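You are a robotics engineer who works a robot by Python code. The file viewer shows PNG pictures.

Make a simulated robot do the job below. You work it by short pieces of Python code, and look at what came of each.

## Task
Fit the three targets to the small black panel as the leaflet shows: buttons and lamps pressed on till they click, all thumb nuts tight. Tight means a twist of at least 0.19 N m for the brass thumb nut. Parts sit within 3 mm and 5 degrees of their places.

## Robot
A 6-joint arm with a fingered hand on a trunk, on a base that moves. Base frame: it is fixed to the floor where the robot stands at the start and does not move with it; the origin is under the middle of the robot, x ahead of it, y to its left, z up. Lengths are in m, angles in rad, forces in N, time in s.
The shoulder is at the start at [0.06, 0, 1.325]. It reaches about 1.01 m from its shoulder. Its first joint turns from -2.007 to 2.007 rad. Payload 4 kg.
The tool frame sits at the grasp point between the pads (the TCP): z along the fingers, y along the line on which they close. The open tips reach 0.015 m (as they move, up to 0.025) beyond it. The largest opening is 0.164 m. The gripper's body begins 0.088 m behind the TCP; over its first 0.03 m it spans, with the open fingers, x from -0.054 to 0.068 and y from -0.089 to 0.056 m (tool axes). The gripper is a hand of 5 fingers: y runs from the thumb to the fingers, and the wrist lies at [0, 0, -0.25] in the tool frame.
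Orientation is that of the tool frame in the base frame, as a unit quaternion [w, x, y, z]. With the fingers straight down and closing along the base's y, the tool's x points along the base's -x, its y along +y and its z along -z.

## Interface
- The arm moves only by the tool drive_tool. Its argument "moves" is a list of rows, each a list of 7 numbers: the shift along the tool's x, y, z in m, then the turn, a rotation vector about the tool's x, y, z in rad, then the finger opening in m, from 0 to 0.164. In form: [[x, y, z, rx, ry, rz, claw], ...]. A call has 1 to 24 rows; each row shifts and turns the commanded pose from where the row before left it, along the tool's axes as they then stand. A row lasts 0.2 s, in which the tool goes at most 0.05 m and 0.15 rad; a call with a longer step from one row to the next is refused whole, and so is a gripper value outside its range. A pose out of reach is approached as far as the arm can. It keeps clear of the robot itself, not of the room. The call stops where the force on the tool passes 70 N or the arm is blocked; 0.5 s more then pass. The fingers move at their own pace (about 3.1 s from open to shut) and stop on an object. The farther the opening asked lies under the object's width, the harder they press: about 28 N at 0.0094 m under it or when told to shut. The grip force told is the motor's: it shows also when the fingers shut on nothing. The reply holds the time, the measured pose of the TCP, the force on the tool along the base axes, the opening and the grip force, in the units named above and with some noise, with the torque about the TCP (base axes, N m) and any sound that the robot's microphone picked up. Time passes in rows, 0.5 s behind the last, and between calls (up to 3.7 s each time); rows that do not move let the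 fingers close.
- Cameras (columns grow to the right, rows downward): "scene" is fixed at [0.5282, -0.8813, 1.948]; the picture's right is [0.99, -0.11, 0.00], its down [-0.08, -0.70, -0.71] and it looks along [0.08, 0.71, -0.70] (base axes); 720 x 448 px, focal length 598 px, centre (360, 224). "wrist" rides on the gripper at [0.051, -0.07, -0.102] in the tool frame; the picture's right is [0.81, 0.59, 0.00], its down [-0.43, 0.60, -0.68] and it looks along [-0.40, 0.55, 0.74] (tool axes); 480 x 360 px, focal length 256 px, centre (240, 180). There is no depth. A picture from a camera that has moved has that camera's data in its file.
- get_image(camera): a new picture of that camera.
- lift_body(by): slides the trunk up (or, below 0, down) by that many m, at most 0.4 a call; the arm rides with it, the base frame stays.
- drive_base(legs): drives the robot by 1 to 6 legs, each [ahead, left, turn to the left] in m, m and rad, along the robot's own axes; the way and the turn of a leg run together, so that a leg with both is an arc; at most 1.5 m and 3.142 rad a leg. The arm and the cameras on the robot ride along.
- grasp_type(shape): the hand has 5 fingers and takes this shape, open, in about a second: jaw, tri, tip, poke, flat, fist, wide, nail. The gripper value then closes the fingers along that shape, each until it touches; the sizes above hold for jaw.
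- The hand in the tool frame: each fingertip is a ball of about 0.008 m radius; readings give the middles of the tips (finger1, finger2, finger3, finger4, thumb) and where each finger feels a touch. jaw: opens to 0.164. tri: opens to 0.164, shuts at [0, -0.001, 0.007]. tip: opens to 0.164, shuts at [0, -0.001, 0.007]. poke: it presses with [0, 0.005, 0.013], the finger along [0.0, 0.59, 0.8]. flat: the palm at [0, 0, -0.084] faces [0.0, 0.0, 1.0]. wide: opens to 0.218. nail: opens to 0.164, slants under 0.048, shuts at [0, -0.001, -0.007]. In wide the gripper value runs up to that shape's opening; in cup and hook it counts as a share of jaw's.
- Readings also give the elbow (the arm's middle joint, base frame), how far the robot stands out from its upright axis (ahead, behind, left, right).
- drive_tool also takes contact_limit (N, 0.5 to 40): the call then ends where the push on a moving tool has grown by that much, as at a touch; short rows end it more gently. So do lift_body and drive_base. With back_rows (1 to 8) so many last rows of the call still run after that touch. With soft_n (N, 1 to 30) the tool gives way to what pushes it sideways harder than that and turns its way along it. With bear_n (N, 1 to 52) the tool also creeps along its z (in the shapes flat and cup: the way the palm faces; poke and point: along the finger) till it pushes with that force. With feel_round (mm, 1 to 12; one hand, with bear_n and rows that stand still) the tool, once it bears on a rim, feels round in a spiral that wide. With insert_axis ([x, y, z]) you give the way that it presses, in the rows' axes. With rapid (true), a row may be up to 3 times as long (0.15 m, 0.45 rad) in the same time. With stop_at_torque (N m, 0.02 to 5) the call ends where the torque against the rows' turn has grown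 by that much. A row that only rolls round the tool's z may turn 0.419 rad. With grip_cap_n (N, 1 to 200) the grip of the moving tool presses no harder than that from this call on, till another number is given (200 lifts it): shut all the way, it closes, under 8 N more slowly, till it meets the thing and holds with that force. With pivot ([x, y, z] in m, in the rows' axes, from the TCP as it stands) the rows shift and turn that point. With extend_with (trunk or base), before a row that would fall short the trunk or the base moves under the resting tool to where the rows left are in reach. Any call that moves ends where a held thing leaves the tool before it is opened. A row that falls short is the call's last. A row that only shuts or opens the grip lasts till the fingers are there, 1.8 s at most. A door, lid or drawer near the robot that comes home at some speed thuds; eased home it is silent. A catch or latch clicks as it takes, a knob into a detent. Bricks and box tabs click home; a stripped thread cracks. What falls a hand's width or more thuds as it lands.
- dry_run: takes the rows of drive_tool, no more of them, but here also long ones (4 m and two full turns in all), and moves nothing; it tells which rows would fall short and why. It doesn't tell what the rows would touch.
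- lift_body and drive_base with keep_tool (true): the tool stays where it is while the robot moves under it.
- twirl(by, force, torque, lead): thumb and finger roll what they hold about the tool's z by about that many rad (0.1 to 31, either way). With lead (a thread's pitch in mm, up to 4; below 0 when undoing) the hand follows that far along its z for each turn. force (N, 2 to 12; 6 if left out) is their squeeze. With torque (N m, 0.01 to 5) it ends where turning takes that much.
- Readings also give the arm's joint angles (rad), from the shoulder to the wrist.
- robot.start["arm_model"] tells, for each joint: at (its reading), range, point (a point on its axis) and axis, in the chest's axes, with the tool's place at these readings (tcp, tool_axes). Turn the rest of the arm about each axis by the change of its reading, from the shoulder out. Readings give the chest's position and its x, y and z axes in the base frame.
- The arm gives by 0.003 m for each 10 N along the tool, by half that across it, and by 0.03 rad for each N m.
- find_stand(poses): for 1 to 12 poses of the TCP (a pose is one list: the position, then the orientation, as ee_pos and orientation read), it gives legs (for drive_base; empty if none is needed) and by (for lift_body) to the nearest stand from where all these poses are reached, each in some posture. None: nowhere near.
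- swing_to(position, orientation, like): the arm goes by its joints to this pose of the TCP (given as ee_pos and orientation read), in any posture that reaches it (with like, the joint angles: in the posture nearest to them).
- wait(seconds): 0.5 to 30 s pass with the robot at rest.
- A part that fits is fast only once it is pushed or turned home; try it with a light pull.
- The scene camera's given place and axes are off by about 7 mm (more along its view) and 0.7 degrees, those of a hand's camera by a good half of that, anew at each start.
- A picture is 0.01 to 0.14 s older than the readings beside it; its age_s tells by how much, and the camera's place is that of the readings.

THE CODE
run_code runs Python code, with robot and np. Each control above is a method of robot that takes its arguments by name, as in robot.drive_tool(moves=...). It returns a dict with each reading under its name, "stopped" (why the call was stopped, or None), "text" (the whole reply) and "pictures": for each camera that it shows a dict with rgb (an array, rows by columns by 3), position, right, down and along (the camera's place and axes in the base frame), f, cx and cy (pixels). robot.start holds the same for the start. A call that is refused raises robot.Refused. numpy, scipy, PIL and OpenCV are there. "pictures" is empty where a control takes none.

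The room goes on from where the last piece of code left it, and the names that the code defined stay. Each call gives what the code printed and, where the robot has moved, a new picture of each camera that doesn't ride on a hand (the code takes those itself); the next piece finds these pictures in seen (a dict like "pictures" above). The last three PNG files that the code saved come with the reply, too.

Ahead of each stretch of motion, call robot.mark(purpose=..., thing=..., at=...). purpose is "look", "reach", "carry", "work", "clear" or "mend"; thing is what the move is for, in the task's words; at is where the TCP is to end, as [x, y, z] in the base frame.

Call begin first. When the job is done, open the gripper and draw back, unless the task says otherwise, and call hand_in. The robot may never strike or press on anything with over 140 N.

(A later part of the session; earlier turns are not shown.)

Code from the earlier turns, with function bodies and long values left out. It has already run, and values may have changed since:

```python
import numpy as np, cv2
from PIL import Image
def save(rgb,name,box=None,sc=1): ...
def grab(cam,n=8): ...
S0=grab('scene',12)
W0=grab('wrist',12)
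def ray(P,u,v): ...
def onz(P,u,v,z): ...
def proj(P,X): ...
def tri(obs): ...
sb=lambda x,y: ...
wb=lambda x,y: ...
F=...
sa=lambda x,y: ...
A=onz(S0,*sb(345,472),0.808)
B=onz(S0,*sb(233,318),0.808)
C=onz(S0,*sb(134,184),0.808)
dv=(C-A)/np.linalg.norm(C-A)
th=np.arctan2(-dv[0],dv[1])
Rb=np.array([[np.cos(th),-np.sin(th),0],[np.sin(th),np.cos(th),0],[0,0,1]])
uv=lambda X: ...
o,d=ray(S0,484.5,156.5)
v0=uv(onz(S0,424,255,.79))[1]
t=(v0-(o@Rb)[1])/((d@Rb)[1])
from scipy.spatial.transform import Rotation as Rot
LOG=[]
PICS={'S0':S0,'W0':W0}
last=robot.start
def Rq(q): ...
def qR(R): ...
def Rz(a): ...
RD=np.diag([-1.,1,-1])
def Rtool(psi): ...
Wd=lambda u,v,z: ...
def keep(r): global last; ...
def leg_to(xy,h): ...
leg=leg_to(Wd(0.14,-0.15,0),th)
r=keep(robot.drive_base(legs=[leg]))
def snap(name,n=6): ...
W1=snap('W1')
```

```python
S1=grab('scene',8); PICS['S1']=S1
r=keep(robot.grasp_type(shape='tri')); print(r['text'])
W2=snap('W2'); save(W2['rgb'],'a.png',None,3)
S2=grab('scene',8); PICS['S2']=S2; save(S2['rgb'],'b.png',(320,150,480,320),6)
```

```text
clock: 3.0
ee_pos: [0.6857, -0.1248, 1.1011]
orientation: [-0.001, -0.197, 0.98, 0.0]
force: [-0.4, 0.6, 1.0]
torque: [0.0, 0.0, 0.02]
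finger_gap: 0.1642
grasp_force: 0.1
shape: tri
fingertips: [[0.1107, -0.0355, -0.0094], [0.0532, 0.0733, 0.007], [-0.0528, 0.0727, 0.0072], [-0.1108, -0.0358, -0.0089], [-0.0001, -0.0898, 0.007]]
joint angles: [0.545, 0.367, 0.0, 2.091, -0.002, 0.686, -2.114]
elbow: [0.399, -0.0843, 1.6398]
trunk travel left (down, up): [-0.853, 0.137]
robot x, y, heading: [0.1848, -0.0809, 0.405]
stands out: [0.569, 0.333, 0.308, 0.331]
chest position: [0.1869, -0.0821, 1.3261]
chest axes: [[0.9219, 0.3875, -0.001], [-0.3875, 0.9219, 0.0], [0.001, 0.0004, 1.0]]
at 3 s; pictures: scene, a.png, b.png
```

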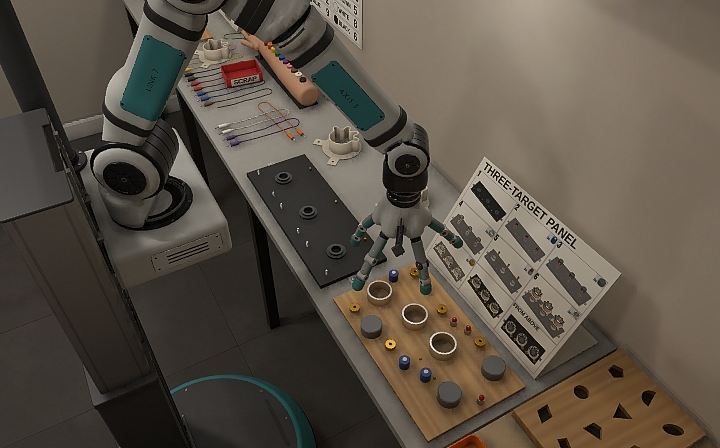

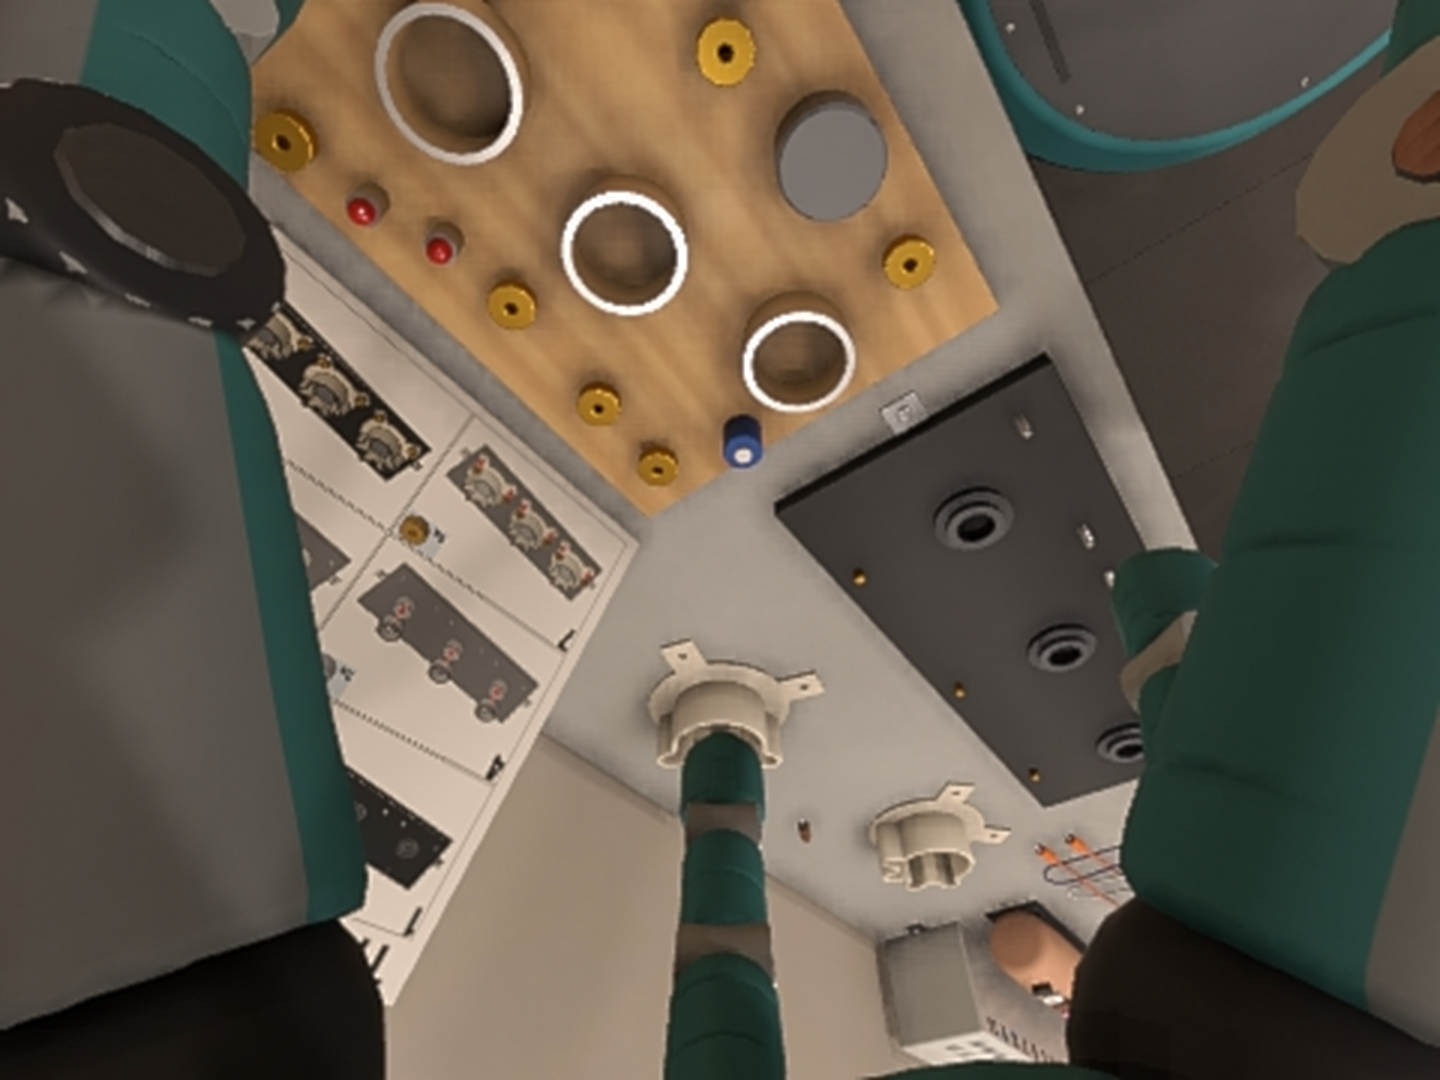

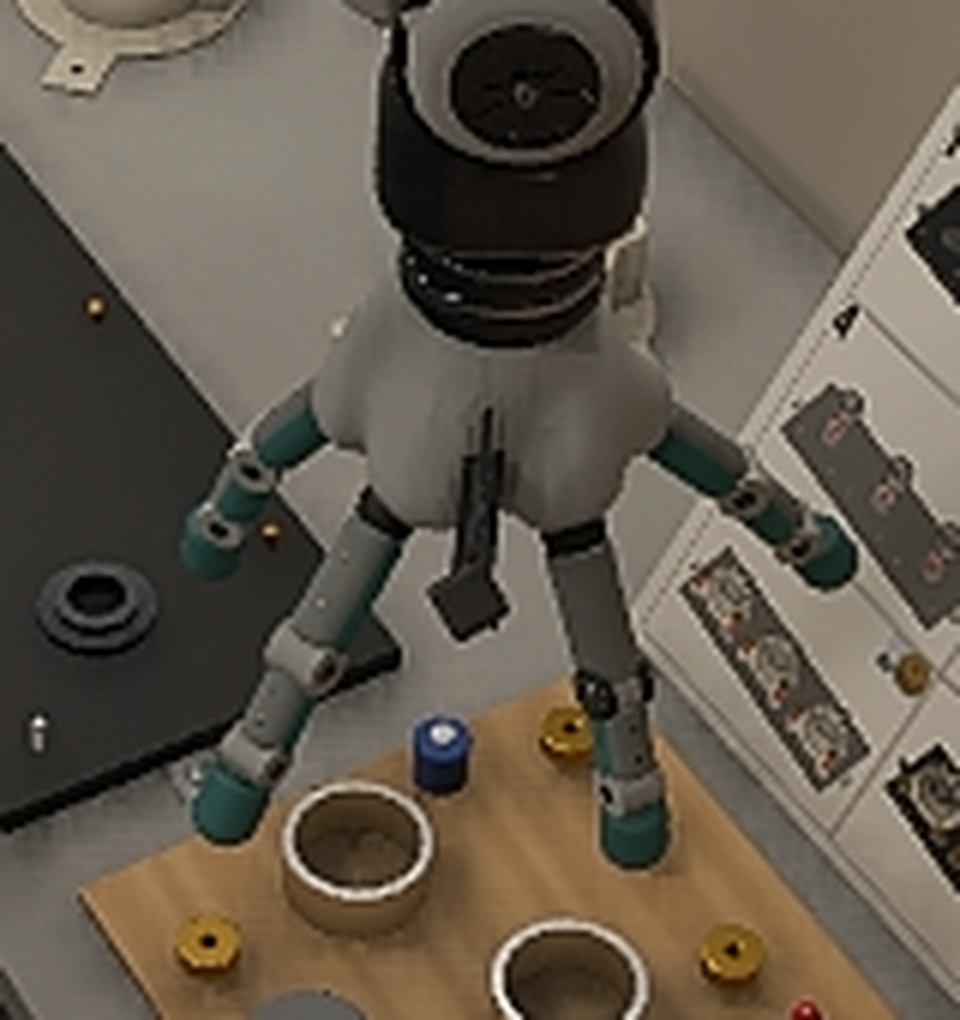

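```python
from scipy import ndimage as ndi
from scipy.optimize import least_squares
def samp(img,pts):
    return ndi.map_coordinates(img,[pts[...,1]-0.5,pts[...,0]-0.5],order=3,mode='nearest')
def chan(P,w):
    return P['rgb']@np.array(w,float)
def circ(X,r,a): return np.asarray(X)+r*np.stack([np.cos(a),np.sin(a),0*a],-1)
def blob(P,u,v,rad,w=(1,1,1),sign=1,it=3):
    im=chan(P,w)*sign
    for _ in range(it):
        g=np.mgrid[-rad:rad+.01:.25,-rad:rad+.01:.25].reshape(2,-1).T; g=g[np.hypot(*g.T)<=rad]+[u,v]
        val=samp(im,g); t=(np.percentile(val,30)+val.max())/2; ww=np.clip((val-t)/(val.max()-t)*3,0,1)
        u,v=(g*ww[:,None]).sum(0)/ww.sum()
    return float(u),float(v)
def fitcirc(P,X,r,mode,w=(1,1,1),a=None,sr=3,fixr=False,it=4,minq=0.3):
    # mode: +1 brighter inside, -1 darker inside, 2 bright ridge, 0 any edge
    X=np.array(X,float); im=chan(P,w)
    if a is None: a=np.linspace(0,2*np.pi,72,endpoint=False)
    for k in range(it):
        p=proj(P,circ(X,r,a)); t=proj(P,circ(X,r,a+.01))-p; n=np.stack([t[:,1],-t[:,0]],1); n/=np.linalg.norm(n,axis=1)[:,None]
        n*=np.sign(((p-proj(P,X))*n).sum(1))[:,None]
        s_=sr if k<2 else min(sr,1.5)
        s=np.arange(-s_,s_+.01,.1); pts=p[:,None]+n[:,None]*s[None,:,None]
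        if mode==2: g=2*samp(im,pts)-samp(im,pts+n[:,None]*1.5)-samp(im,pts-n[:,None]*1.5)
        else:
            g=samp(im,pts-n[:,None]*.6)-samp(im,pts+n[:,None]*.6); g=np.abs(g) if mode==0 else g*mode
        j=g.argmax(1); q=g.max(1); e=p+n*s[j][:,None]
        ok=(j>0)&(j<len(s)-1)&(q>minq*np.median(q))&(e[:,0]>2)&(e[:,1]>2)&(e[:,0]<im.shape[1]-2)&(e[:,1]<im.shape[0]-2)
        def res(x):
            return ((proj(P,circ([x[0],x[1],X[2]],r if fixr else x[2],a))-e)*n).sum(1)[ok]
        o=least_squares(res,[X[0],X[1],r],loss='cauchy',f_scale=.3,x_scale=1e-3)
        X[:2]=o.x[:2]; r=r if fixr else o.x[2]
    return dict(X=X,r=r,px=proj(P,X),rms=float(np.median(np.abs(o.fun))),n=int(ok.sum()),e=e[ok])
def view(P,name,box=None,sc=4,circs=(),pts=(),gamma=1.0):
    im=np.clip(P['rgb'],0,255); im=(255*(im/255)**gamma).astype(np.uint8)
    if box is None: box=(0,0,im.shape[1],im.shape[0])
    box=[int(b) for b in box]
    I=np.array(Image.fromarray(im).crop(box).resize(((box[2]-box[0])*sc,(box[3]-box[1])*sc),Image.BICUBIC))
    for c in circs:
        for p in proj(P,circ(c[0],c[1],np.linspace(0,2*np.pi,48,endpoint=False))):
            cv2.circle(I,tuple(np.round((p-box[:2])*sc*4).astype(int).tolist()),5,c[2] if len(c)>2 else (0,255,0),-1,cv2.LINE_AA,2)
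    for p in pts:
        cv2.drawMarker(I,tuple(np.round((np.array(p)-box[:2])*sc).astype(int).tolist()),(255,0,255),cv2.MARKER_CROSS,9,1)
    Image.fromarray(I).save(name); return I
w3=lambda x,y:(x/3,y/3)
OBS={}  # (view,feature)->pixel
init={'S0':dict(n1=sb(418,707),n2=sb(562,856),n3=sb(660,567),n4=sb(707,627),n5=sb(768,714),n6=sb(920,845),r1=sb(518,640),r2=sb(659,735),r3=sb(772,851),b1=sb(575,569),b2=sb(619,916),b3=sb(704,966),
   c1=sb(485,775),c2=sb(797,1045),c3=sb(973,940),l1=sb(817,758),l2=sb(873,791),l3=sb(926,1070),A=sb(345,472),B=sb(233,318),C=sb(134,184),pA=sb(460,435),pB=sb(343,286),pC=sb(240,153),h1a=sb(524,302),h1b=sb(668,358),h2a=sa(753,567),h2b=sa(811,648)),
 'W0':dict(n1=wb(467,359),n2=wb(336,322),n3=wb(409,462),n4=wb(367,447),n5=wb(309,426),r1=wb(439,412),r2=wb(338,400),r3=wb(240,373),b1=wb(440,451),b2=wb(273,309),b3=wb(211,305),c1=wb(402,345),l1=wb(269,418),l2=wb(234,416),A=wb(582,443),B=wb(684,483),pA=wb(541,478),pB=wb(637,513),pC=wb(721,542),h1a=wb(554,525),h2b=wb(684,557)),
 'W2':dict(n1=w3(910,264),n2=w3(726,51),n3=w3(657,469),n4=w3(598,407),n5=w3(511,307),n6=w3(282,142),r1=w3(799,361),r2=w3(624,253),r3=w3(449,83),b1=w3(743,455),c1=w3(831,162),l1=w3(439,250),l2=w3(361,211),A=w3(974,524),B=w3(1065,652),C=w3(1125,748),pA=w3(859,578),pB=w3(959,691),pC=w3(1034,775),h1a=w3(804,686),h1b=w3(682,656),h2a=w3(994,834),h2b=w3(956,792))}
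def measure(P,k,px,z=None):
    d=np.linalg.norm(onz(P,*px,0.82)-P['position']); m=P['f']/d
    t=k[0]
    if t=='n': return blob(P,*px,max(1.8,0.005*m),sign=-1),None
    if t=='h': return blob(P,*px,max(1.6,0.005*m),sign=-1),None
    if t=='b': return blob(P,*px,max(2.5,0.009*m),w=(1,.5,0)),None
    if t=='l': return blob(P,*px,max(3.5,0.009*m),w=(1,-1,0)),None
    if t=='p': return blob(P,*px,max(2.5,0.007*m),w=(1,0,-1)),None
    if t=='r': o=fitcirc(P,onz(P,*px,z or .83),0.029,2,w=(0,0,1)); return tuple(o['px']),o
    if t=='c': o=fitcirc(P,onz(P,*px,z or .83),0.024,1,w=(-.3,0,1)); return tuple(o['px']),o
    if t in 'ABC': o=fitcirc(P,onz(P,*px,z or .808),0.0115,-1,sr=2); return tuple(o['px']),o
for vn in init:
    P=PICS[vn]; cs=[]
    for k,px in init[vn].items():
        p,o=measure(P,k,px); OBS[vn,k]=np.array(p)
        if o: print(vn,k,round(o['r'],4),round(o['rms'],2),o['n']); cs.append((o['X'],o['r']))
    pts=[OBS[vn,k] for k in init[vn]]
    view(P,vn+'.png',{'S0':(260,130,520,420),'W0':(90,130,380,300),'W2':(80,0,390,300)}[vn],4,cs,pts)
```

```text
S0 r1 0.0278 0.09 72
S0 r2 0.0278 0.01 72
S0 r3 0.0278 0.01 72
S0 c1 0.0229 0.17 68
S0 c2 0.0237 0.17 72
S0 c3 0.0232 0.22 71
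S0 A 0.0127 0.09 72
S0 B 0.0126 0.1 72
S0 C 0.0128 0.1 72
W0 r1 0.0282 0.01 72
W0 r2 0.0283 0.1 72
W0 r3 0.0285 0.1 72
W0 c1 0.0237 0.29 69
W0 A 0.0126 0.1 72
W0 B 0.0123 0.1 72
W2 r1 0.0282 0.11 72
W2 r2 0.0277 0.19 67
W2 r3 0.0275 0.19 71
W2 c1 0.0236 0.11 67
W2 A 0.0128 0.1 72
W2 B 0.0124 0.1 72
W2 C 0.0114 0.01 72
at 3 s; pictures: S0.png, W0.png, W2.png
```

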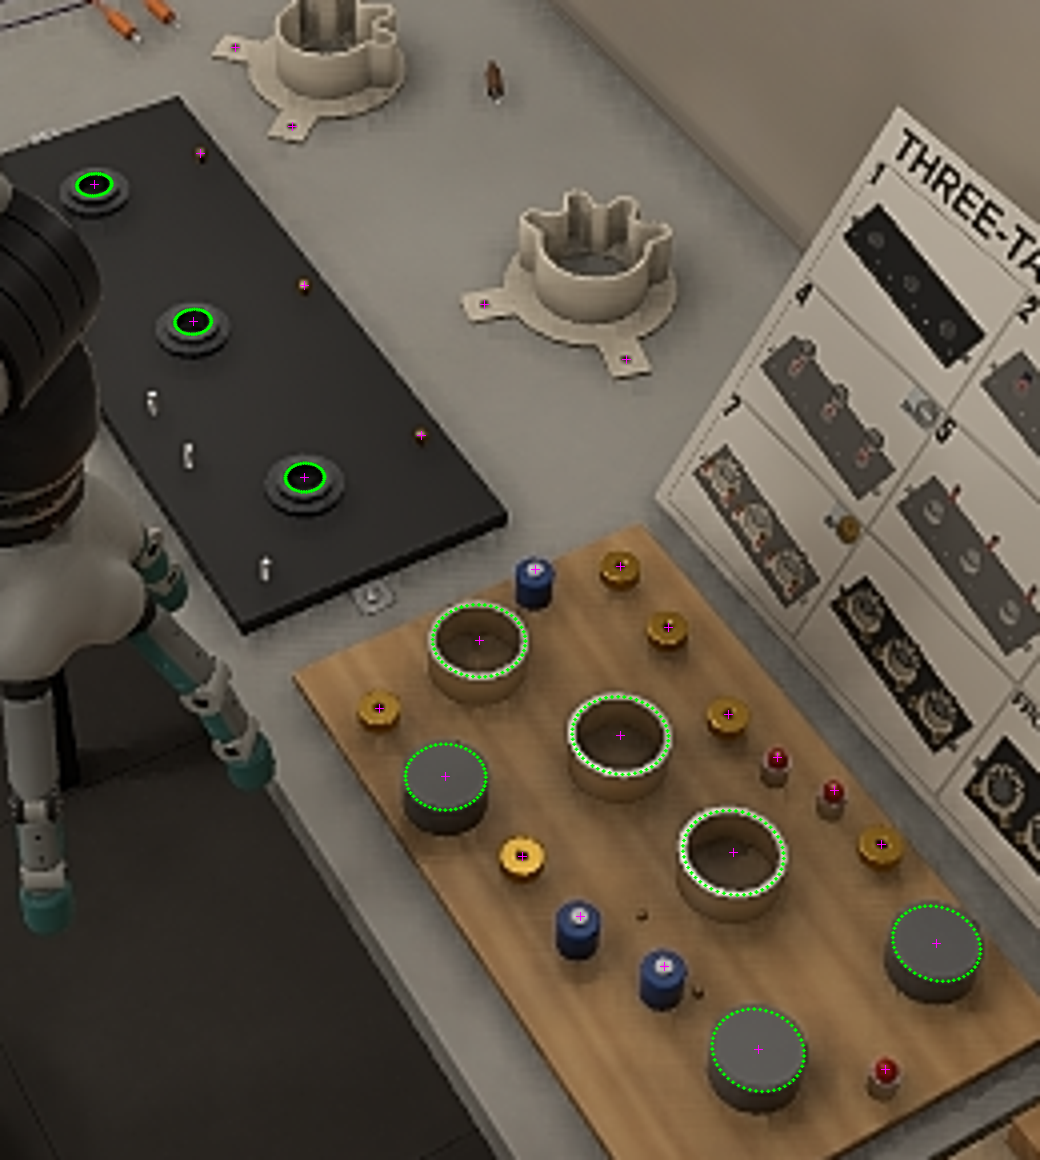

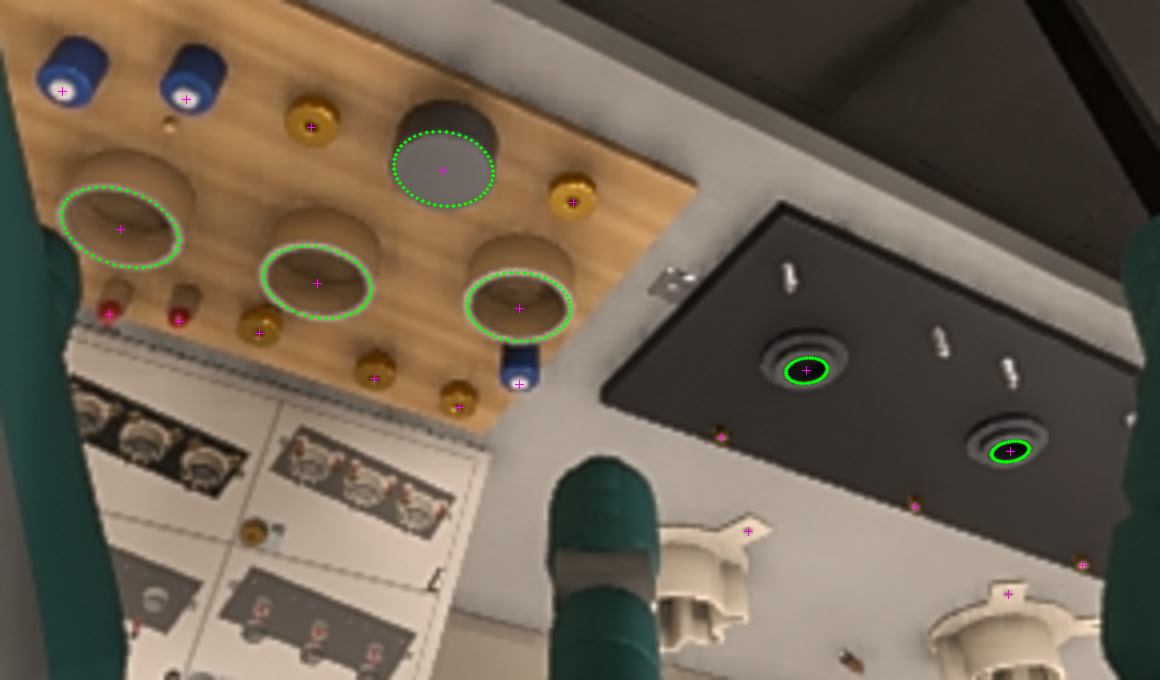

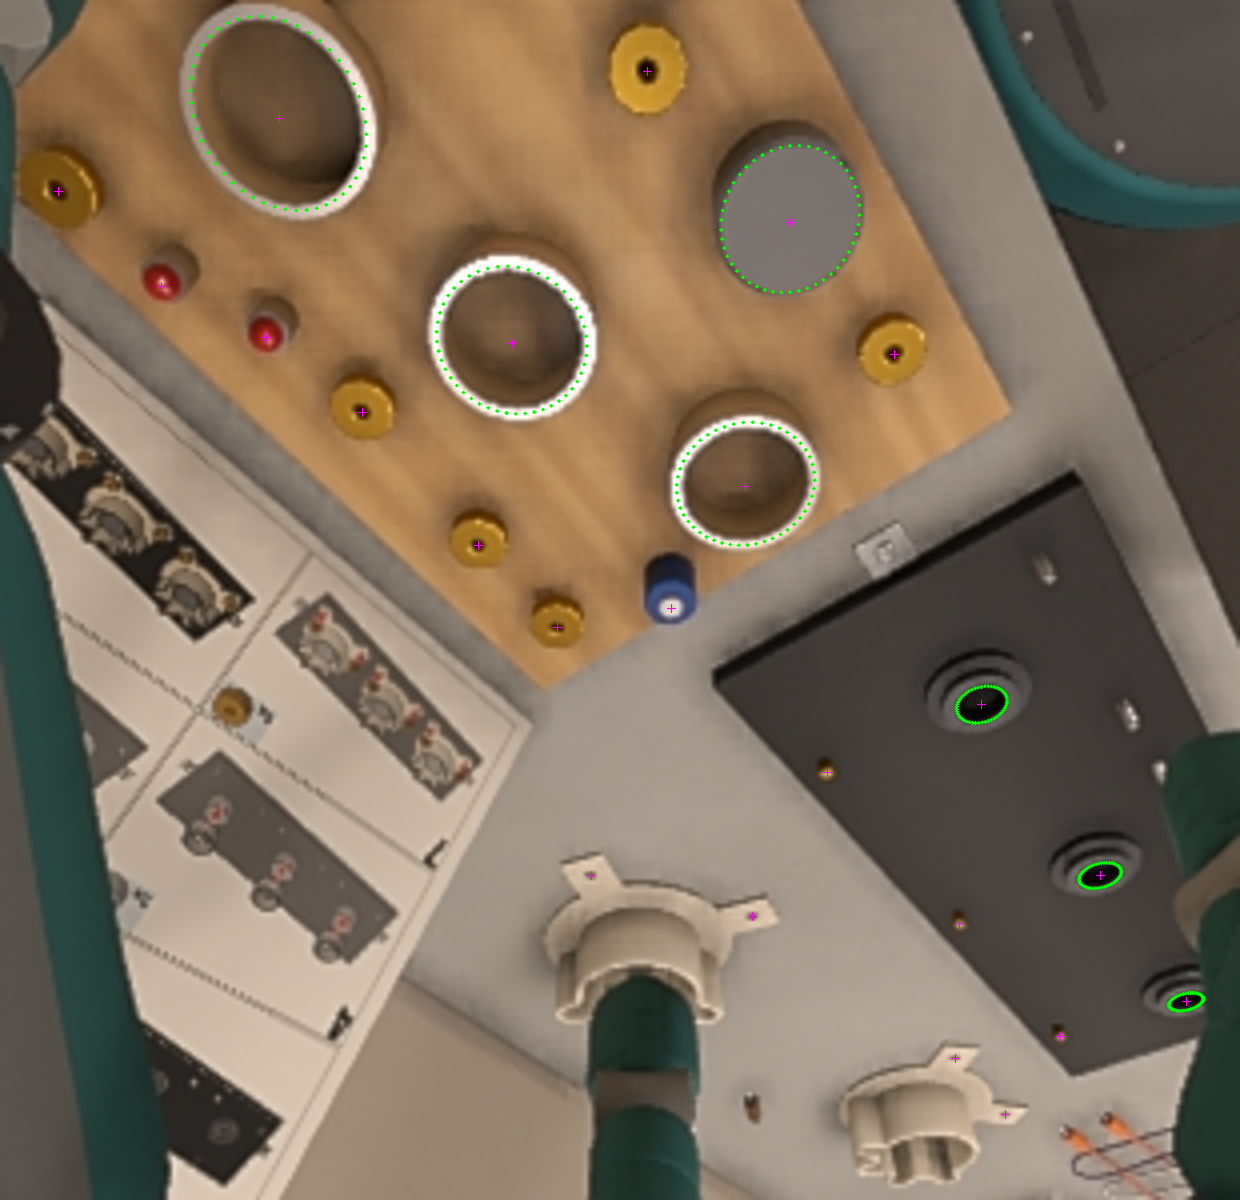

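```python
def camR(P):
    R=np.stack([P['right'],P['down'],P['along']],1).astype(float); U,_,Vt=np.linalg.svd(R); return U@Vt
def pert(P,mount,noise=None):
    R=camR(P); p=np.array(P['position'],float)+R@mount[3:]; R=R@Rot.from_rotvec(mount[:3]).as_matrix()
    if noise is not None: R=Rot.from_rotvec(noise[:3]).as_matrix()@R; p=p+noise[3:]
    Q=dict(P); Q.update(position=p,right=R[:,0],down=R[:,1],along=R[:,2]); return Q
def cls(k):
    if k in('A','B','C'): return 'sock'
    if k[0]=='h': return k[:2] if k[1]=='3' else 'h'
    if k[0] in 'nrbclps' and len(k)==2: return k[0]
    return k
SIG={'n':.25,'r':.15,'b':.25,'c':.3,'l':.6,'sock':.15,'p':.5,'h':.3}
CAL=dict(scene=np.zeros(6),mount=np.zeros(6),noise={},X={})
def BA(verbose=True,extra=None):
    feats=sorted({k for v,k in OBS}); views=sorted({v for v,k in OBS if v[0]!='S'}); cl=sorted({cls(k) for k in feats})
    X0={k:CAL['X'].get(k) for k in feats}
    for (v,k),p in OBS.items():
        if X0[k] is None: X0[k]=onz(PICS[v],*p,.82)
    x0=np.concatenate([CAL['scene'],CAL['mount']]+[CAL['noise'].get(v,np.zeros(6)) for v in views]+[X0[k][:2] for k in feats]+[[np.mean([X0[k][2] for k in feats if cls(k)==c]) for c in cl]])
    nv=len(views); nf=len(feats)
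    byv={}
    for (v,k),p in OBS.items(): byv.setdefault(v,[]).append((feats.index(k),p,SIG.get(cls(k),.3),k))
    ci=[cl.index(cls(k)) for k in feats]
    def unp(x):
        return x[:6],x[6:12],x[12:12+6*nv].reshape(-1,6),np.c_[x[12+6*nv:12+6*nv+2*nf].reshape(-1,2),x[12+6*nv+2*nf:][ci]]
    def res(x):
        s,m,nz,X=unp(x); out=[]
        for v,L in byv.items():
            Q=pert(PICS[v],s) if v[0]=='S' else pert(PICS[v],m,nz[views.index(v)])
            e=(proj(Q,X[[l[0] for l in L]])-np.array([l[1] for l in L]))/np.array([l[2] for l in L])[:,None]
            e=e.ravel(); out.append(np.sign(e)*np.sqrt(2*4*np.log1p(e*e/4)/2*1.0+1e-12)*1.0)
        out+= [s/np.r_[[.012]*3,.006,.006,.012],m/np.r_[[.007]*3,[.004]*3],(nz/np.r_[[.0012]*3,[.0007]*3]).ravel()]
        if extra: out.append(extra(m,dict(zip(feats,X))))
        return np.concatenate(out)
    o=least_squares(res,x0,x_scale=1e-3)
    s,m,nz,X=unp(o.x); CAL.update(scene=s,mount=m,noise=dict(zip(views,nz))); CAL['X'].update(dict(zip(feats,X)))
    cov=np.linalg.inv(o.jac.T@o.jac); sd=np.sqrt(np.diag(cov))
    if verbose:
        print('cost',round(o.cost,1),'n',len(o.fun)); print('scene',(s*1e3).round(1),(sd[:6]*1e3).round(1)); print('mount',(m*1e3).round(1),(sd[6:12]*1e3).round(1))
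        for v in views: print(v,(CAL['noise'][v]*1e3).round(1))
        print({c:(round(float(z),4),round(float(e*1e3),1)) for c,z,e in zip(cl,o.x[-len(cl):],sd[-len(cl):])})
        for (v,k),p in OBS.items():
            e=proj(cam(v),CAL['X'][k])-p
            if np.linalg.norm(e)>3*SIG.get(cls(k),.3): print('  out',v,k,e.round(2))
def cam(v):
    return pert(PICS[v],CAL['scene']) if v[0]=='S' else pert(PICS[v],CAL['mount'],CAL['noise'].get(v))
BA()
uv4=lambda X:(np.asarray(X)@Rb).round(4)
for k,X in CAL['X'].items(): print(k,uv4(X))
```

```text
cost 6.8 n 168
scene [-2.2 -0.5 -5.4 -0.8 -0.1 -3.6] [2.9 3.1 4.  4.5 4.2 7.5]
mount [-1.5 -1.3  7.1 -1.7  1.6  1.9] [2.4 2.9 3.6 2.8 3.3 3.4]
W0 [ 0.5  0.2 -0.3  0.1 -0.2  0.1]
W2 [-0.3 -0.3  0.2 -0.1  0.2 -0.1]
{'b': (0.8416, 4.5), 'c': (0.8377, 4.5), 'h': (0.8092, 5.0), 'l': (0.8355, 4.8), 'n': (0.8299, 4.5), 'p': (0.8268, 5.0), 'r': (0.8412, 4.5), 'sock': (0.8313, 4.7)}
A [ 0.5955 -0.0843  0.8313]
B [0.5956 0.0807 0.8313]
C [0.5962 0.2458 0.8313]
b1 [ 0.6788 -0.2289  0.8416]
b2 [ 0.5717 -0.4497  0.8416]
b3 [ 0.5945 -0.4972  0.8416]
c1 [ 0.5557 -0.3333  0.8377]
c2 [ 0.6112 -0.5595  0.8377]
c3 [ 0.7312 -0.5541  0.8377]
h1a [0.7909 0.0195 0.8092]
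h1b [ 0.8476 -0.0748  0.8092]
h2a [0.77   0.3698 0.8092]
h2b [0.7639 0.2607 0.8092]
l1 [ 0.7288 -0.4122  0.8355]
l2 [ 0.7437 -0.4461  0.8355]
l3 [ 0.6629 -0.5996  0.8355]
n1 [ 0.549  -0.2673  0.8299]
n2 [ 0.569  -0.3956  0.8299]
n3 [ 0.7317 -0.2437  0.8299]
n4 [ 0.7306 -0.2985  0.8299]
n5 [ 0.7251 -0.3701  0.8299]
n6 [ 0.7481 -0.4859  0.8299]
pA [ 0.6813 -0.0839  0.8268]
pB [0.6813 0.0802 0.8268]
pC [0.681  0.2454 0.8268]
r1 [ 0.6208 -0.2597  0.8412]
r2 [ 0.6567 -0.3587  0.8412]
r3 [ 0.6676 -0.4557  0.8412]
at 3 s; pictures: none, as the robot has not moved
```

```python
def cur(): return np.array(last['ee_pos'],float),Rq(last['orientation'])
def yaw_of(R): 
    M=Rz(-th)@R@RD; return float(np.arctan2(M[1,0],M[0,0]))
def mkrows(pts,psi=None,gap=None,vmax=0.042,wmax=0.13,blend=0.04,R1=None,gapspan=(0,1),rotspan=(0,1),start=None,nmin=1,g0=None):
    """flowing path from the present pose through pts (corners rounded)"""
    p0,R0=start or cur(); W=[p0]+[np.array(p,float) for p in pts]
    D=[W[0]]
    for i in range(1,len(W)-1):
        a,b,c=W[i-1],W[i],W[i+1]; la,lc=np.linalg.norm(b-a),np.linalg.norm(c-b)
        ra=min(blend,la*(.5 if i>1 else .8)); rc=min(blend,lc*(.5 if i<len(W)-2 else .8))
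        s=b+(a-b)/la*ra; e=b+(c-b)/lc*rc
        for t in np.linspace(0,1,15): D.append((1-t)**2*s+2*t*(1-t)*b+t*t*e)
    D.append(W[-1]); D=np.array(D); L=np.r_[0,np.cumsum(np.linalg.norm(np.diff(D,axis=0),axis=1)+1e-9)]
    y0=yaw_of(R0); dpsi=0 if psi is None else psi-y0
    if psi is not None:
        q7=last['joint angles'][6]
        dpsi=(dpsi+np.pi)%(2*np.pi)-np.pi
        if abs(q7-dpsi)>2.75: dpsi+=2*np.pi*np.sign(q7-dpsi)
    Rend=Rtool(y0+dpsi) if R1 is None else R1
    tilt=Rot.from_matrix((Rz(dpsi)@R0).T@Rend).as_rotvec()
    if g0 is None: g0=GAP[0]
    if gap is None: gap=g0
    for N in range(nmin,200):
        w=np.minimum(1,np.minimum((np.arange(N)+.8)/2.5,(N-np.arange(N)-.4)/3.2)); s=np.cumsum(w)/w.sum()
        Ps=np.stack([np.interp(s*L[-1],L,D[:,i]) for i in range(3)],1)
        sr=np.clip((s-rotspan[0])/(rotspan[1]-rotspan[0]),0,1); sg=np.clip((np.arange(1,N+1)/N-gapspan[0])/(gapspan[1]-gapspan[0]),0,1)
        rows=[];p,R=p0,R0
        for i in range(N):
            Rn=Rz(dpsi*sr[i])@R0@Rot.from_rotvec(tilt*sr[i]).as_matrix()
            rows.append([*(R.T@(Ps[i]-p)),*Rot.from_matrix(R.T@Rn).as_rotvec(),g0+(gap-g0)*sg[i]]); p,R=Ps[i],Rn
        A_=np.array(rows)
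        if np.linalg.norm(A_[:,:3],axis=1).max()<=vmax and np.linalg.norm(A_[:,3:6],axis=1).max()<=wmax: break
    return [[float(x) for x in r_] for r_ in rows]
GAP=[0.164]
def brief(r):
    p,R=cur(); sk=('clock','ee_pos','orientation','force','torque','finger_gap','grasp_force','shape','fingertips','elbow','trunk travel','robot x','stands out','chest','joint angles')
    print('t',r['clock'],'uvz',uv4(p),'psi',round(np.degrees(yaw_of(R)),1),'tilt',(R[:2,2]*1e3).round(0),'F',r['force'],'T',r['torque'],'gap',r['finger_gap'],'grip',r['grasp_force'],'q7',r['joint angles'][6],'stop',r['stopped'])
    for l in r['text'].split('\n'):
        if not l.startswith(sk): print('   >',l)
def run(rows,**kw):
    while rows:
        r=keep(robot.drive_tool(moves=rows[:24],**kw)); GAP[0]=rows[:24][-1][6]; rows=rows[24:]; brief(r)
        if r['stopped']: break
    return r
def mark(purpose,thing,at): robot.mark(purpose=purpose,thing=thing,at=[round(float(x),4) for x in at])
RAD=dict(b=.0125,c=.024,r=.030,l=.008,n=.0125)
onboard={k for k in CAL['X'] if k[0] in 'bcrln'}
def hand_spheres(shape,gap):
    S=[]; Rr=gap/2+.008
    act={'tri':[-90,54,126],'jaw':[-90,-18,54,126,198],'tip':[-90,90]}[shape]
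    for a in np.radians(act):
        for dz,dr in[(0,0),(.012,.006),(.024,.012),(.05,.025)]: S.append([(Rr+dr)*np.cos(a),(Rr+dr)*np.sin(a),.007-dz,.009,0])
    if shape!='jaw':
        for a in np.radians([-18,198]+([126] if shape=='tip' else [])):
            for dz,dr in[(0,0),(.02,-.012),(.04,-.025)]: S.append([(.1165+dr)*np.cos(a),(.1165+dr)*np.sin(a),-.009-dz,.009,1])
    S.append([.051,-.07,-.102,.02,1])
    return np.array(S)
def clearance(p,psi,shape,gap,skip=(),more=()):
    S=hand_spheres(shape,gap); Pw=p+S[:,:3]@Rtool(psi).T; best=[(1,''),(1,'')]
    obs=[(k,CAL['X'][k],RAD[k[0]]) for k in onboard if k not in skip]+list(more)
    for k,X,r_ in obs:
        d=np.hypot(np.maximum(np.linalg.norm(Pw[:,:2]-X[:2],axis=1)-r_,0),np.maximum(Pw[:,2]-X[2],0))-S[:,3]
        for j in(0,1):
            if (S[:,4]==j).any() and d[S[:,4]==j].min()<best[j][0]: best[j]=(round(float(d[S[:,4]==j].min()),4),k)
    U=Pw@Rb; d=((0.795-U[:,0])*.873+(U[:,2]-.81)*.488)-S[:,3]; d=np.where(U[:,1]<-.165,d,1)
    j=d.argmin()
    if d[j]<best[int(S[j,4])][0]: best[int(S[j,4])]=(round(float(d[j]),4),'leaflet')
    return best
def scan(k,shape,gap,dz,rng=range(-210,61,15)):
    for a in rng: print(k,a,clearance(CAL['X'][k]+[0,0,dz],np.radians(a),shape,gap,skip=[k]))
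scan('b1','tri',.038,0); scan('b2','tri',.038,0); 
```

```text
b1 -210 [(-0.0029, 'r1'), (0.0128, 'leaflet')]
b1 -195 [(-0.0023, 'r1'), (0.0107, 'leaflet')]
b1 -180 [(0.0014, 'r1'), (0.0155, 'leaflet')]
b1 -165 [(0.0081, 'r1'), (0.027, 'leaflet')]
b1 -150 [(0.0076, 'n3'), (0.0136, 'n1')]
b1 -135 [(0.0074, 'n3'), (0.0139, 'r1')]
b1 -120 [(0.0104, 'n3'), (0.0158, 'c1')]
b1 -105 [(0.009, 'r1'), (0.0152, 'r2')]
b1 -90 [(0.0021, 'r1'), (0.0005, 'r2')]
b1 -75 [(-0.002, 'r1'), (0.0005, 'r2')]
b1 -60 [(-0.0029, 'r1'), (0.0122, 'r2')]
b1 -45 [(-0.0013, 'r1'), (0.021, 'n4')]
b1 -30 [(0.0038, 'r1'), (0.019, 'n4')]
b1 -15 [(0.0112, 'r1'), (0.0217, 'n1')]
b1 0 [(0.0191, 'r1'), (0.0128, 'n1')]
b1 15 [(0.0214, 'r1'), (0.0107, 'leaflet')]
b1 30 [(0.0139, 'r1'), (0.0128, 'leaflet')]
b1 45 [(0.006, 'r1'), (0.0049, 'r2')]
b1 60 [(-0.0, 'r1'), (0.0005, 'r2')]
b2 -210 [(0.0038, 'b3'), (0.0005, 'r3')]
b2 -195 [(0.0, 'b3'), (0.0005, 'r3')]
b2 -180 [(0.0009, 'b3'), (0.0084, 'r3')]
b2 -165 [(0.0062, 'b3'), (0.0005, 'r2')]
b2 -150 [(0.0093, 'b3'), (0.0005, 'r2')]
b2 -135 [(0.0027, 'b3'), (0.0015, 'r2')]
b2 -120 [(-0.0002, 'b3'), (0.0119, 'c1')]
b2 -105 [(0.0017, 'b3'), (0.004, 'c1')]
b2 -90 [(0.0077, 'b3'), (0.004, 'c1')]
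b2 -75 [(0.0156, 'b3'), (0.0166, 'c2')]
b2 -60 [(0.0115, 'n2'), (0.004, 'c2')]
b2 -45 [(0.0075, 'n2'), (0.004, 'c2')]
b2 -30 [(0.0065, 'n2'), (0.0157, 'c2')]
b2 -15 [(0.0088, 'n2'), (0.0201, 'r3')]
b2 0 [(0.0064, 'b3'), (0.0011, 'r3')]
b2 15 [(0.001, 'b3'), (0.0005, 'r3')]
b2 30 [(-0.0, 'b3'), (0.0018, 'r3')]
b2 45 [(0.0037, 'b3'), (0.0067, 'r2')]
b2 60 [(0.0097, 'n2'), (0.0005, 'r2')]
at 3 s; pictures: none, as the robot has not moved
```

```python
X=CAL['X']['b1']
mark('reach','blue switch',X)
run(mkrows([Wd(0.635,-0.29,0.99)],psi=np.radians(-62),gap=0.10))
W3=snap('W3')
run(mkrows([X+[0,0,0.065]],psi=np.radians(-115),gap=0.040))
print(last['fingertips'])
W4=snap('W4')
for v in('W3','W4'):
    Q=cam(v); view(Q,v+'.png',None,3,pts=[proj(Q,X_) for k,X_ in CAL['X'].items() if (X_-Q['position'])@Q['along']>0.05])
```

```text
t 6.5 uvz [ 0.6347 -0.2878  0.9921] psi -61.9 tilt [-2.  5.] F [0.6, 0.7, 0.1] T [0.01, 0.02, 0.02] gap 0.099 grip 0.1 q7 -0.815 stop None
   > joints allow a turn about the tool's z of: [3.84, -2.094]
t 8.9 uvz [ 0.6784 -0.2315  0.9055] psi -115.2 tilt [ 1. -1.] F [-0.2, -0.1, 0.1] T [0.02, -0.05, -0.05] gap 0.0424 grip 0.1 q7 0.269 stop None
   > joints allow a turn about the tool's z of: [2.618, -3.316]
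[[0.1088, -0.0345, -0.0075], [0.0166, 0.0238, 0.0063], [-0.0171, 0.0224, 0.0062], [-0.1092, -0.0352, -0.008], [0.0006, -0.0266, 0.0055]]
at 9 s; pictures: scene, W3.png, W4.png
```

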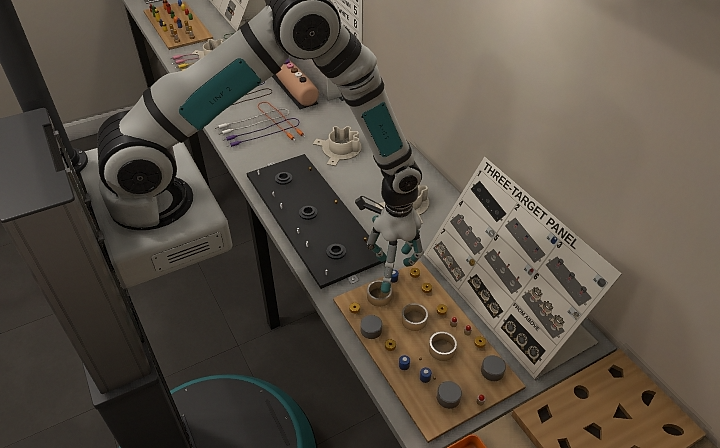

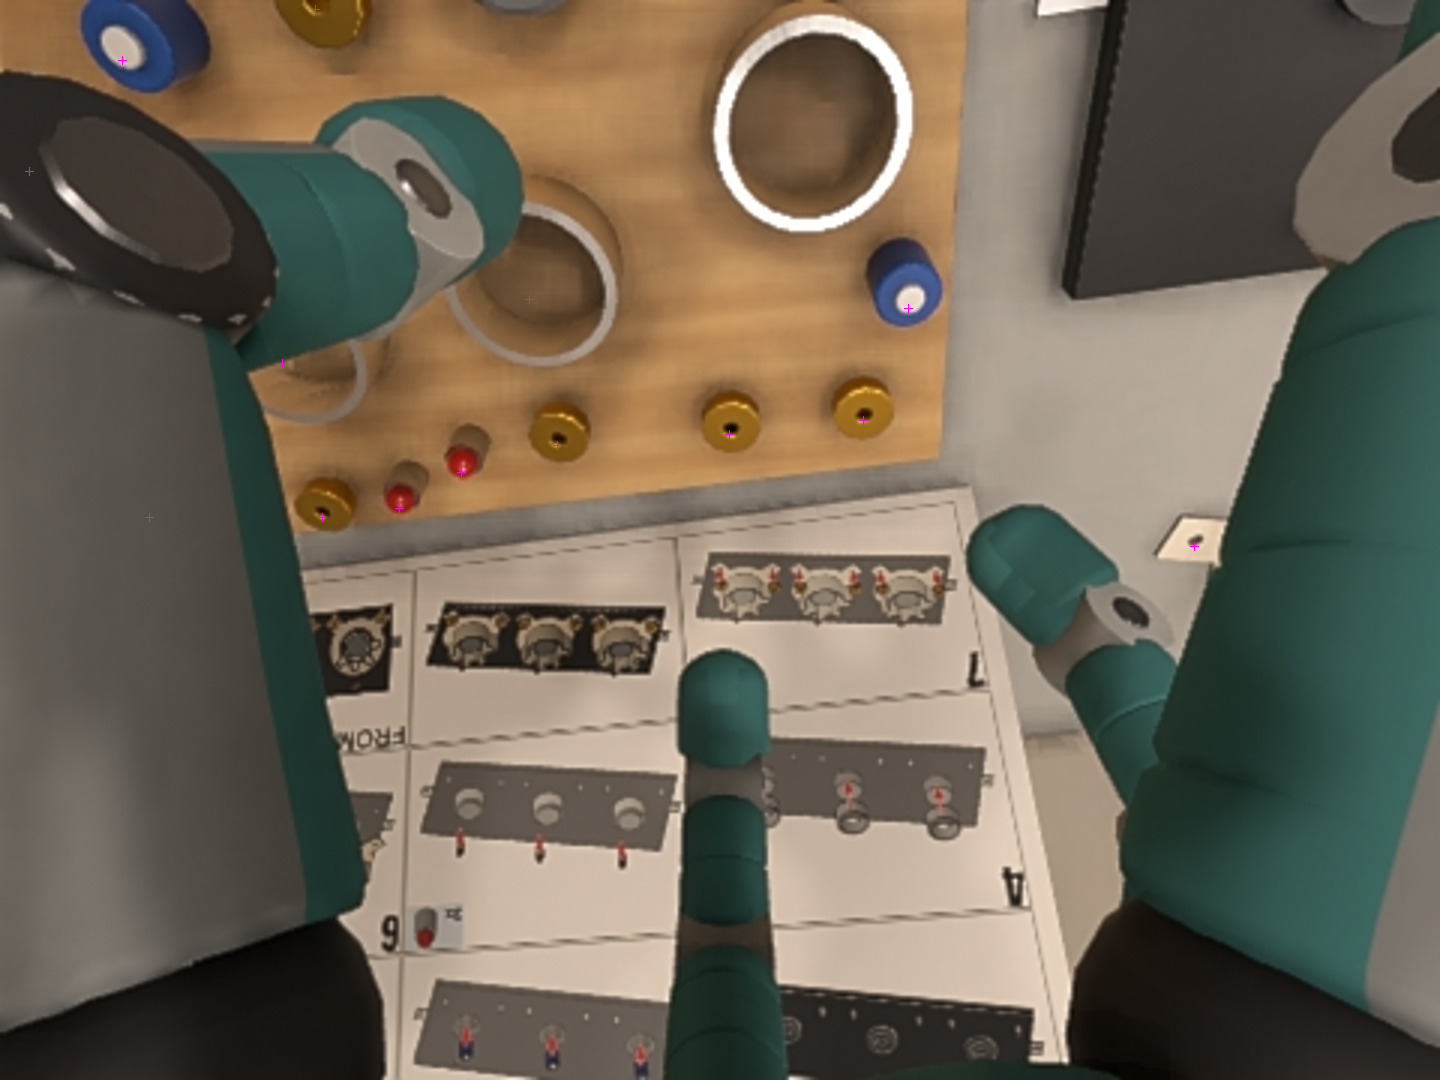

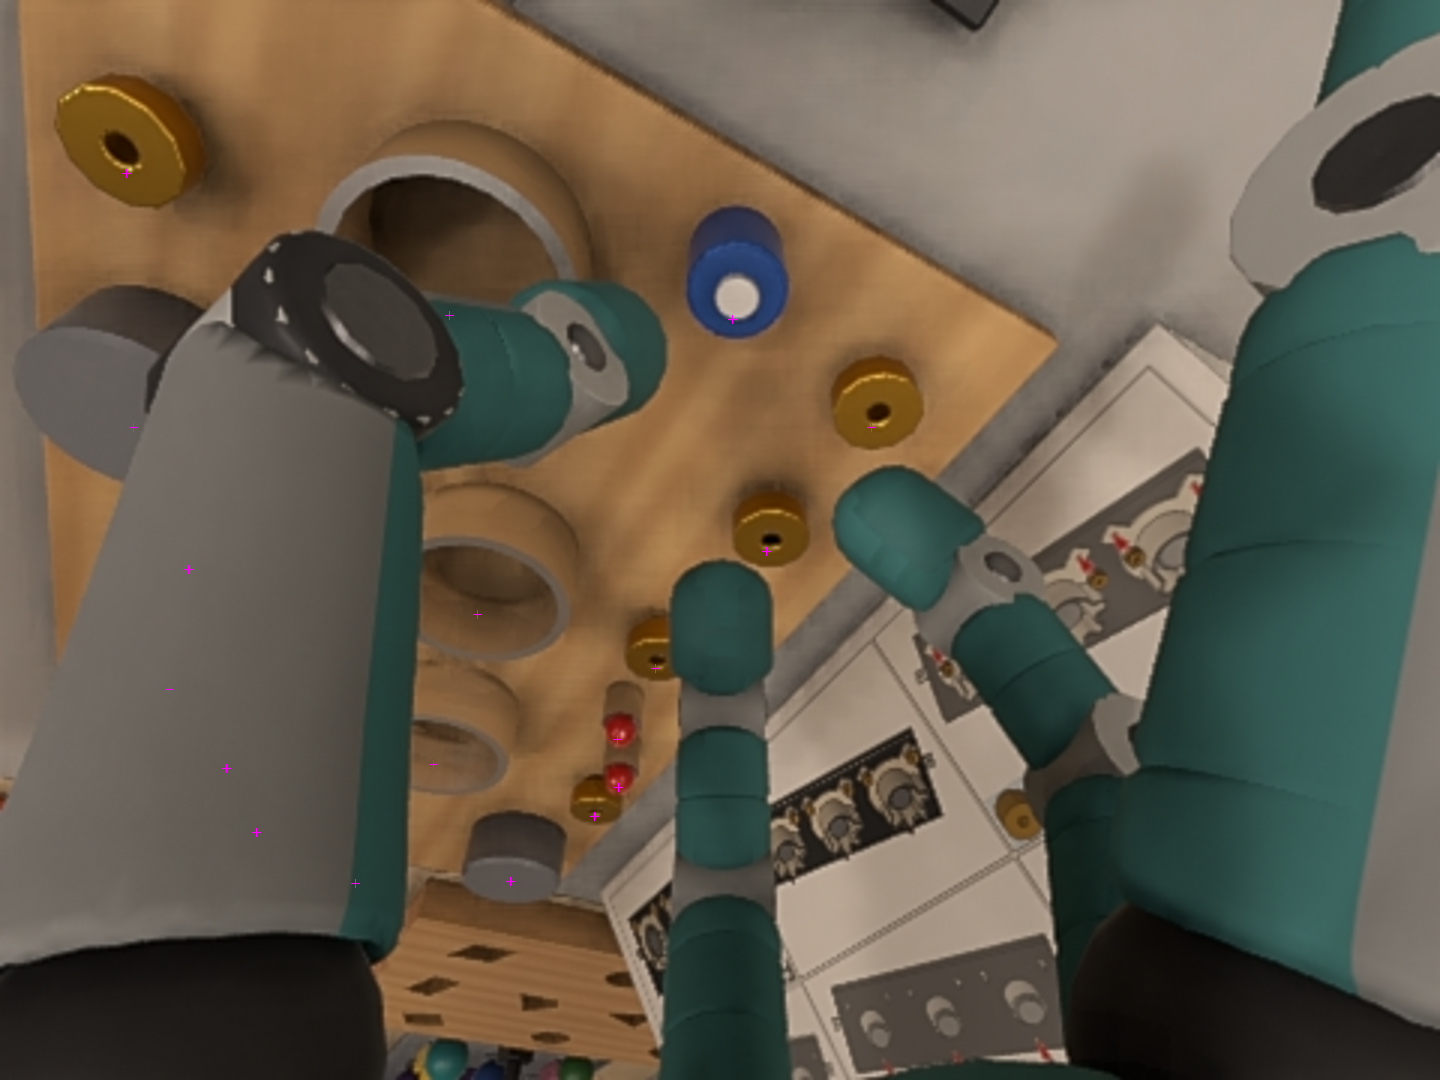

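```python
def addobs(vn,d):
    P=PICS[vn]; Q=cam(vn); cs=[]; pts=[]
    for k,px in d.items():
        if px is None: px=proj(Q,CAL['X'][k])
        p,o=measure(Q,k,px,CAL['X'][k][2] if k in CAL['X'] else None); OBS[vn,k]=np.array(p); pts.append(p)
        if o: print(vn,k,round(o['r'],4),round(o['rms'],2),o['n']); cs.append((o['X'],o['r']))
    return Q,cs,pts
def fitring(P,X,a=None):
    o1=fitcirc(P,X,0.030,1,w=(-.5,0,1),a=a,sr=4); o2=fitcirc(P,X,0.026,-1,w=(-.5,0,1),a=a,sr=4); return o1,o2
Q,cs,pts=addobs('W3',dict(b1=w3(909,299),b2=w3(121,49),n3=w3(864,413),n4=w3(731,428),n5=w3(558,438),n6=w3(322,512),l1=w3(463,461),l2=w3(400,498),h1b=w3(1195,540)))
o1,o2=fitring(Q,onz(Q,*w3(813,122),.838)); print(o1['r'],o2['r'],o1['px'],o2['px']); OBS['W3','r1']=(o1['px']+o2['px'])/2
Q,cs,pts=addobs('W4',dict(b1=w3(737,297),n1=w3(121,149),n3=w3(877,412),n4=w3(771,539),l1=w3(620,729),l2=w3(619,778),c3=w3(511,872)))
BA()
for k,X in CAL['X'].items(): print(k,uv4(X))
im=np.array(Image.fromarray(np.clip(PICS['W3']['rgb'],0,255).astype(np.uint8)).crop((100,160,360,360)).resize((1560,1200),Image.LANCZOS).rotate(180)); Image.fromarray(im).save('a.png')
Q=cam('W4'); view(Q,'b.png',(205,55,325,165),10,pts=[proj(Q,CAL['X'][k]) for k in('b1','n3')])
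```

```text
0.029909380761101865 0.025621198638269328 [270.93880416  44.27201341] [270.86060109  44.13218895]
W4 c3 0.0266 0.14 62
cost 11.8 n 214
scene [-3.6 -1.  -5.9 -0.4 -3.   0.1] [2.2 2.6 2.9 3.6 3.7 4.3]
mount [ 0.1 -0.3  6.9 -0.9  3.6  4.7] [1.4 2.3 2.6 0.9 2.6 2.8]
W0 [ 0.4  0.3 -0.2 -0.1 -0.2  0. ]
W2 [-0.3 -0.4  0.1  0.2  0.  -0.4]
W3 [ 0.4 -0.4  0.5 -0.   0.6  0.6]
W4 [ 0.2  0.4 -0.5 -0.  -0.4 -0.2]
{'b': (0.8406, 3.8), 'c': (0.8377, 3.8), 'h': (0.8076, 4.0), 'l': (0.8342, 3.8), 'n': (0.8288, 3.8), 'p': (0.8255, 4.2), 'r': (0.8401, 3.8), 'sock': (0.8302, 3.9)}
A [ 0.5963 -0.0822  0.8302]
B [0.5962 0.0825 0.8302]
C [0.5966 0.2471 0.8302]
b1 [ 0.6795 -0.2265  0.8406]
b2 [ 0.573  -0.4471  0.8406]
b3 [ 0.5958 -0.4945  0.8406]
c1 [ 0.5566 -0.3312  0.8377]
c2 [ 0.6121 -0.5573  0.8377]
c3 [ 0.7325 -0.5518  0.8377]
h1a [0.7915 0.0218 0.8076]
h1b [ 0.8482 -0.0724  0.8076]
h2a [0.7702 0.3713 0.8076]
h2b [0.7642 0.2626 0.8076]
l1 [ 0.7298 -0.4095  0.8342]
l2 [ 0.7447 -0.4434  0.8342]
l3 [ 0.6644 -0.5967  0.8342]
n1 [ 0.5501 -0.265   0.8288]
n2 [ 0.5702 -0.3931  0.8288]
n3 [ 0.7326 -0.2414  0.8288]
n4 [ 0.7315 -0.296   0.8288]
n5 [ 0.7261 -0.3675  0.8288]
n6 [ 0.7492 -0.4832  0.8288]
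pA [ 0.682  -0.0816  0.8255]
pB [0.6819 0.0822 0.8255]
pC [0.6813 0.247  0.8255]
r1 [ 0.6218 -0.2573  0.8401]
r2 [ 0.6577 -0.3561  0.8401]
r3 [ 0.6687 -0.453   0.8401]
at 9 s; pictures: a.png, b.png
```

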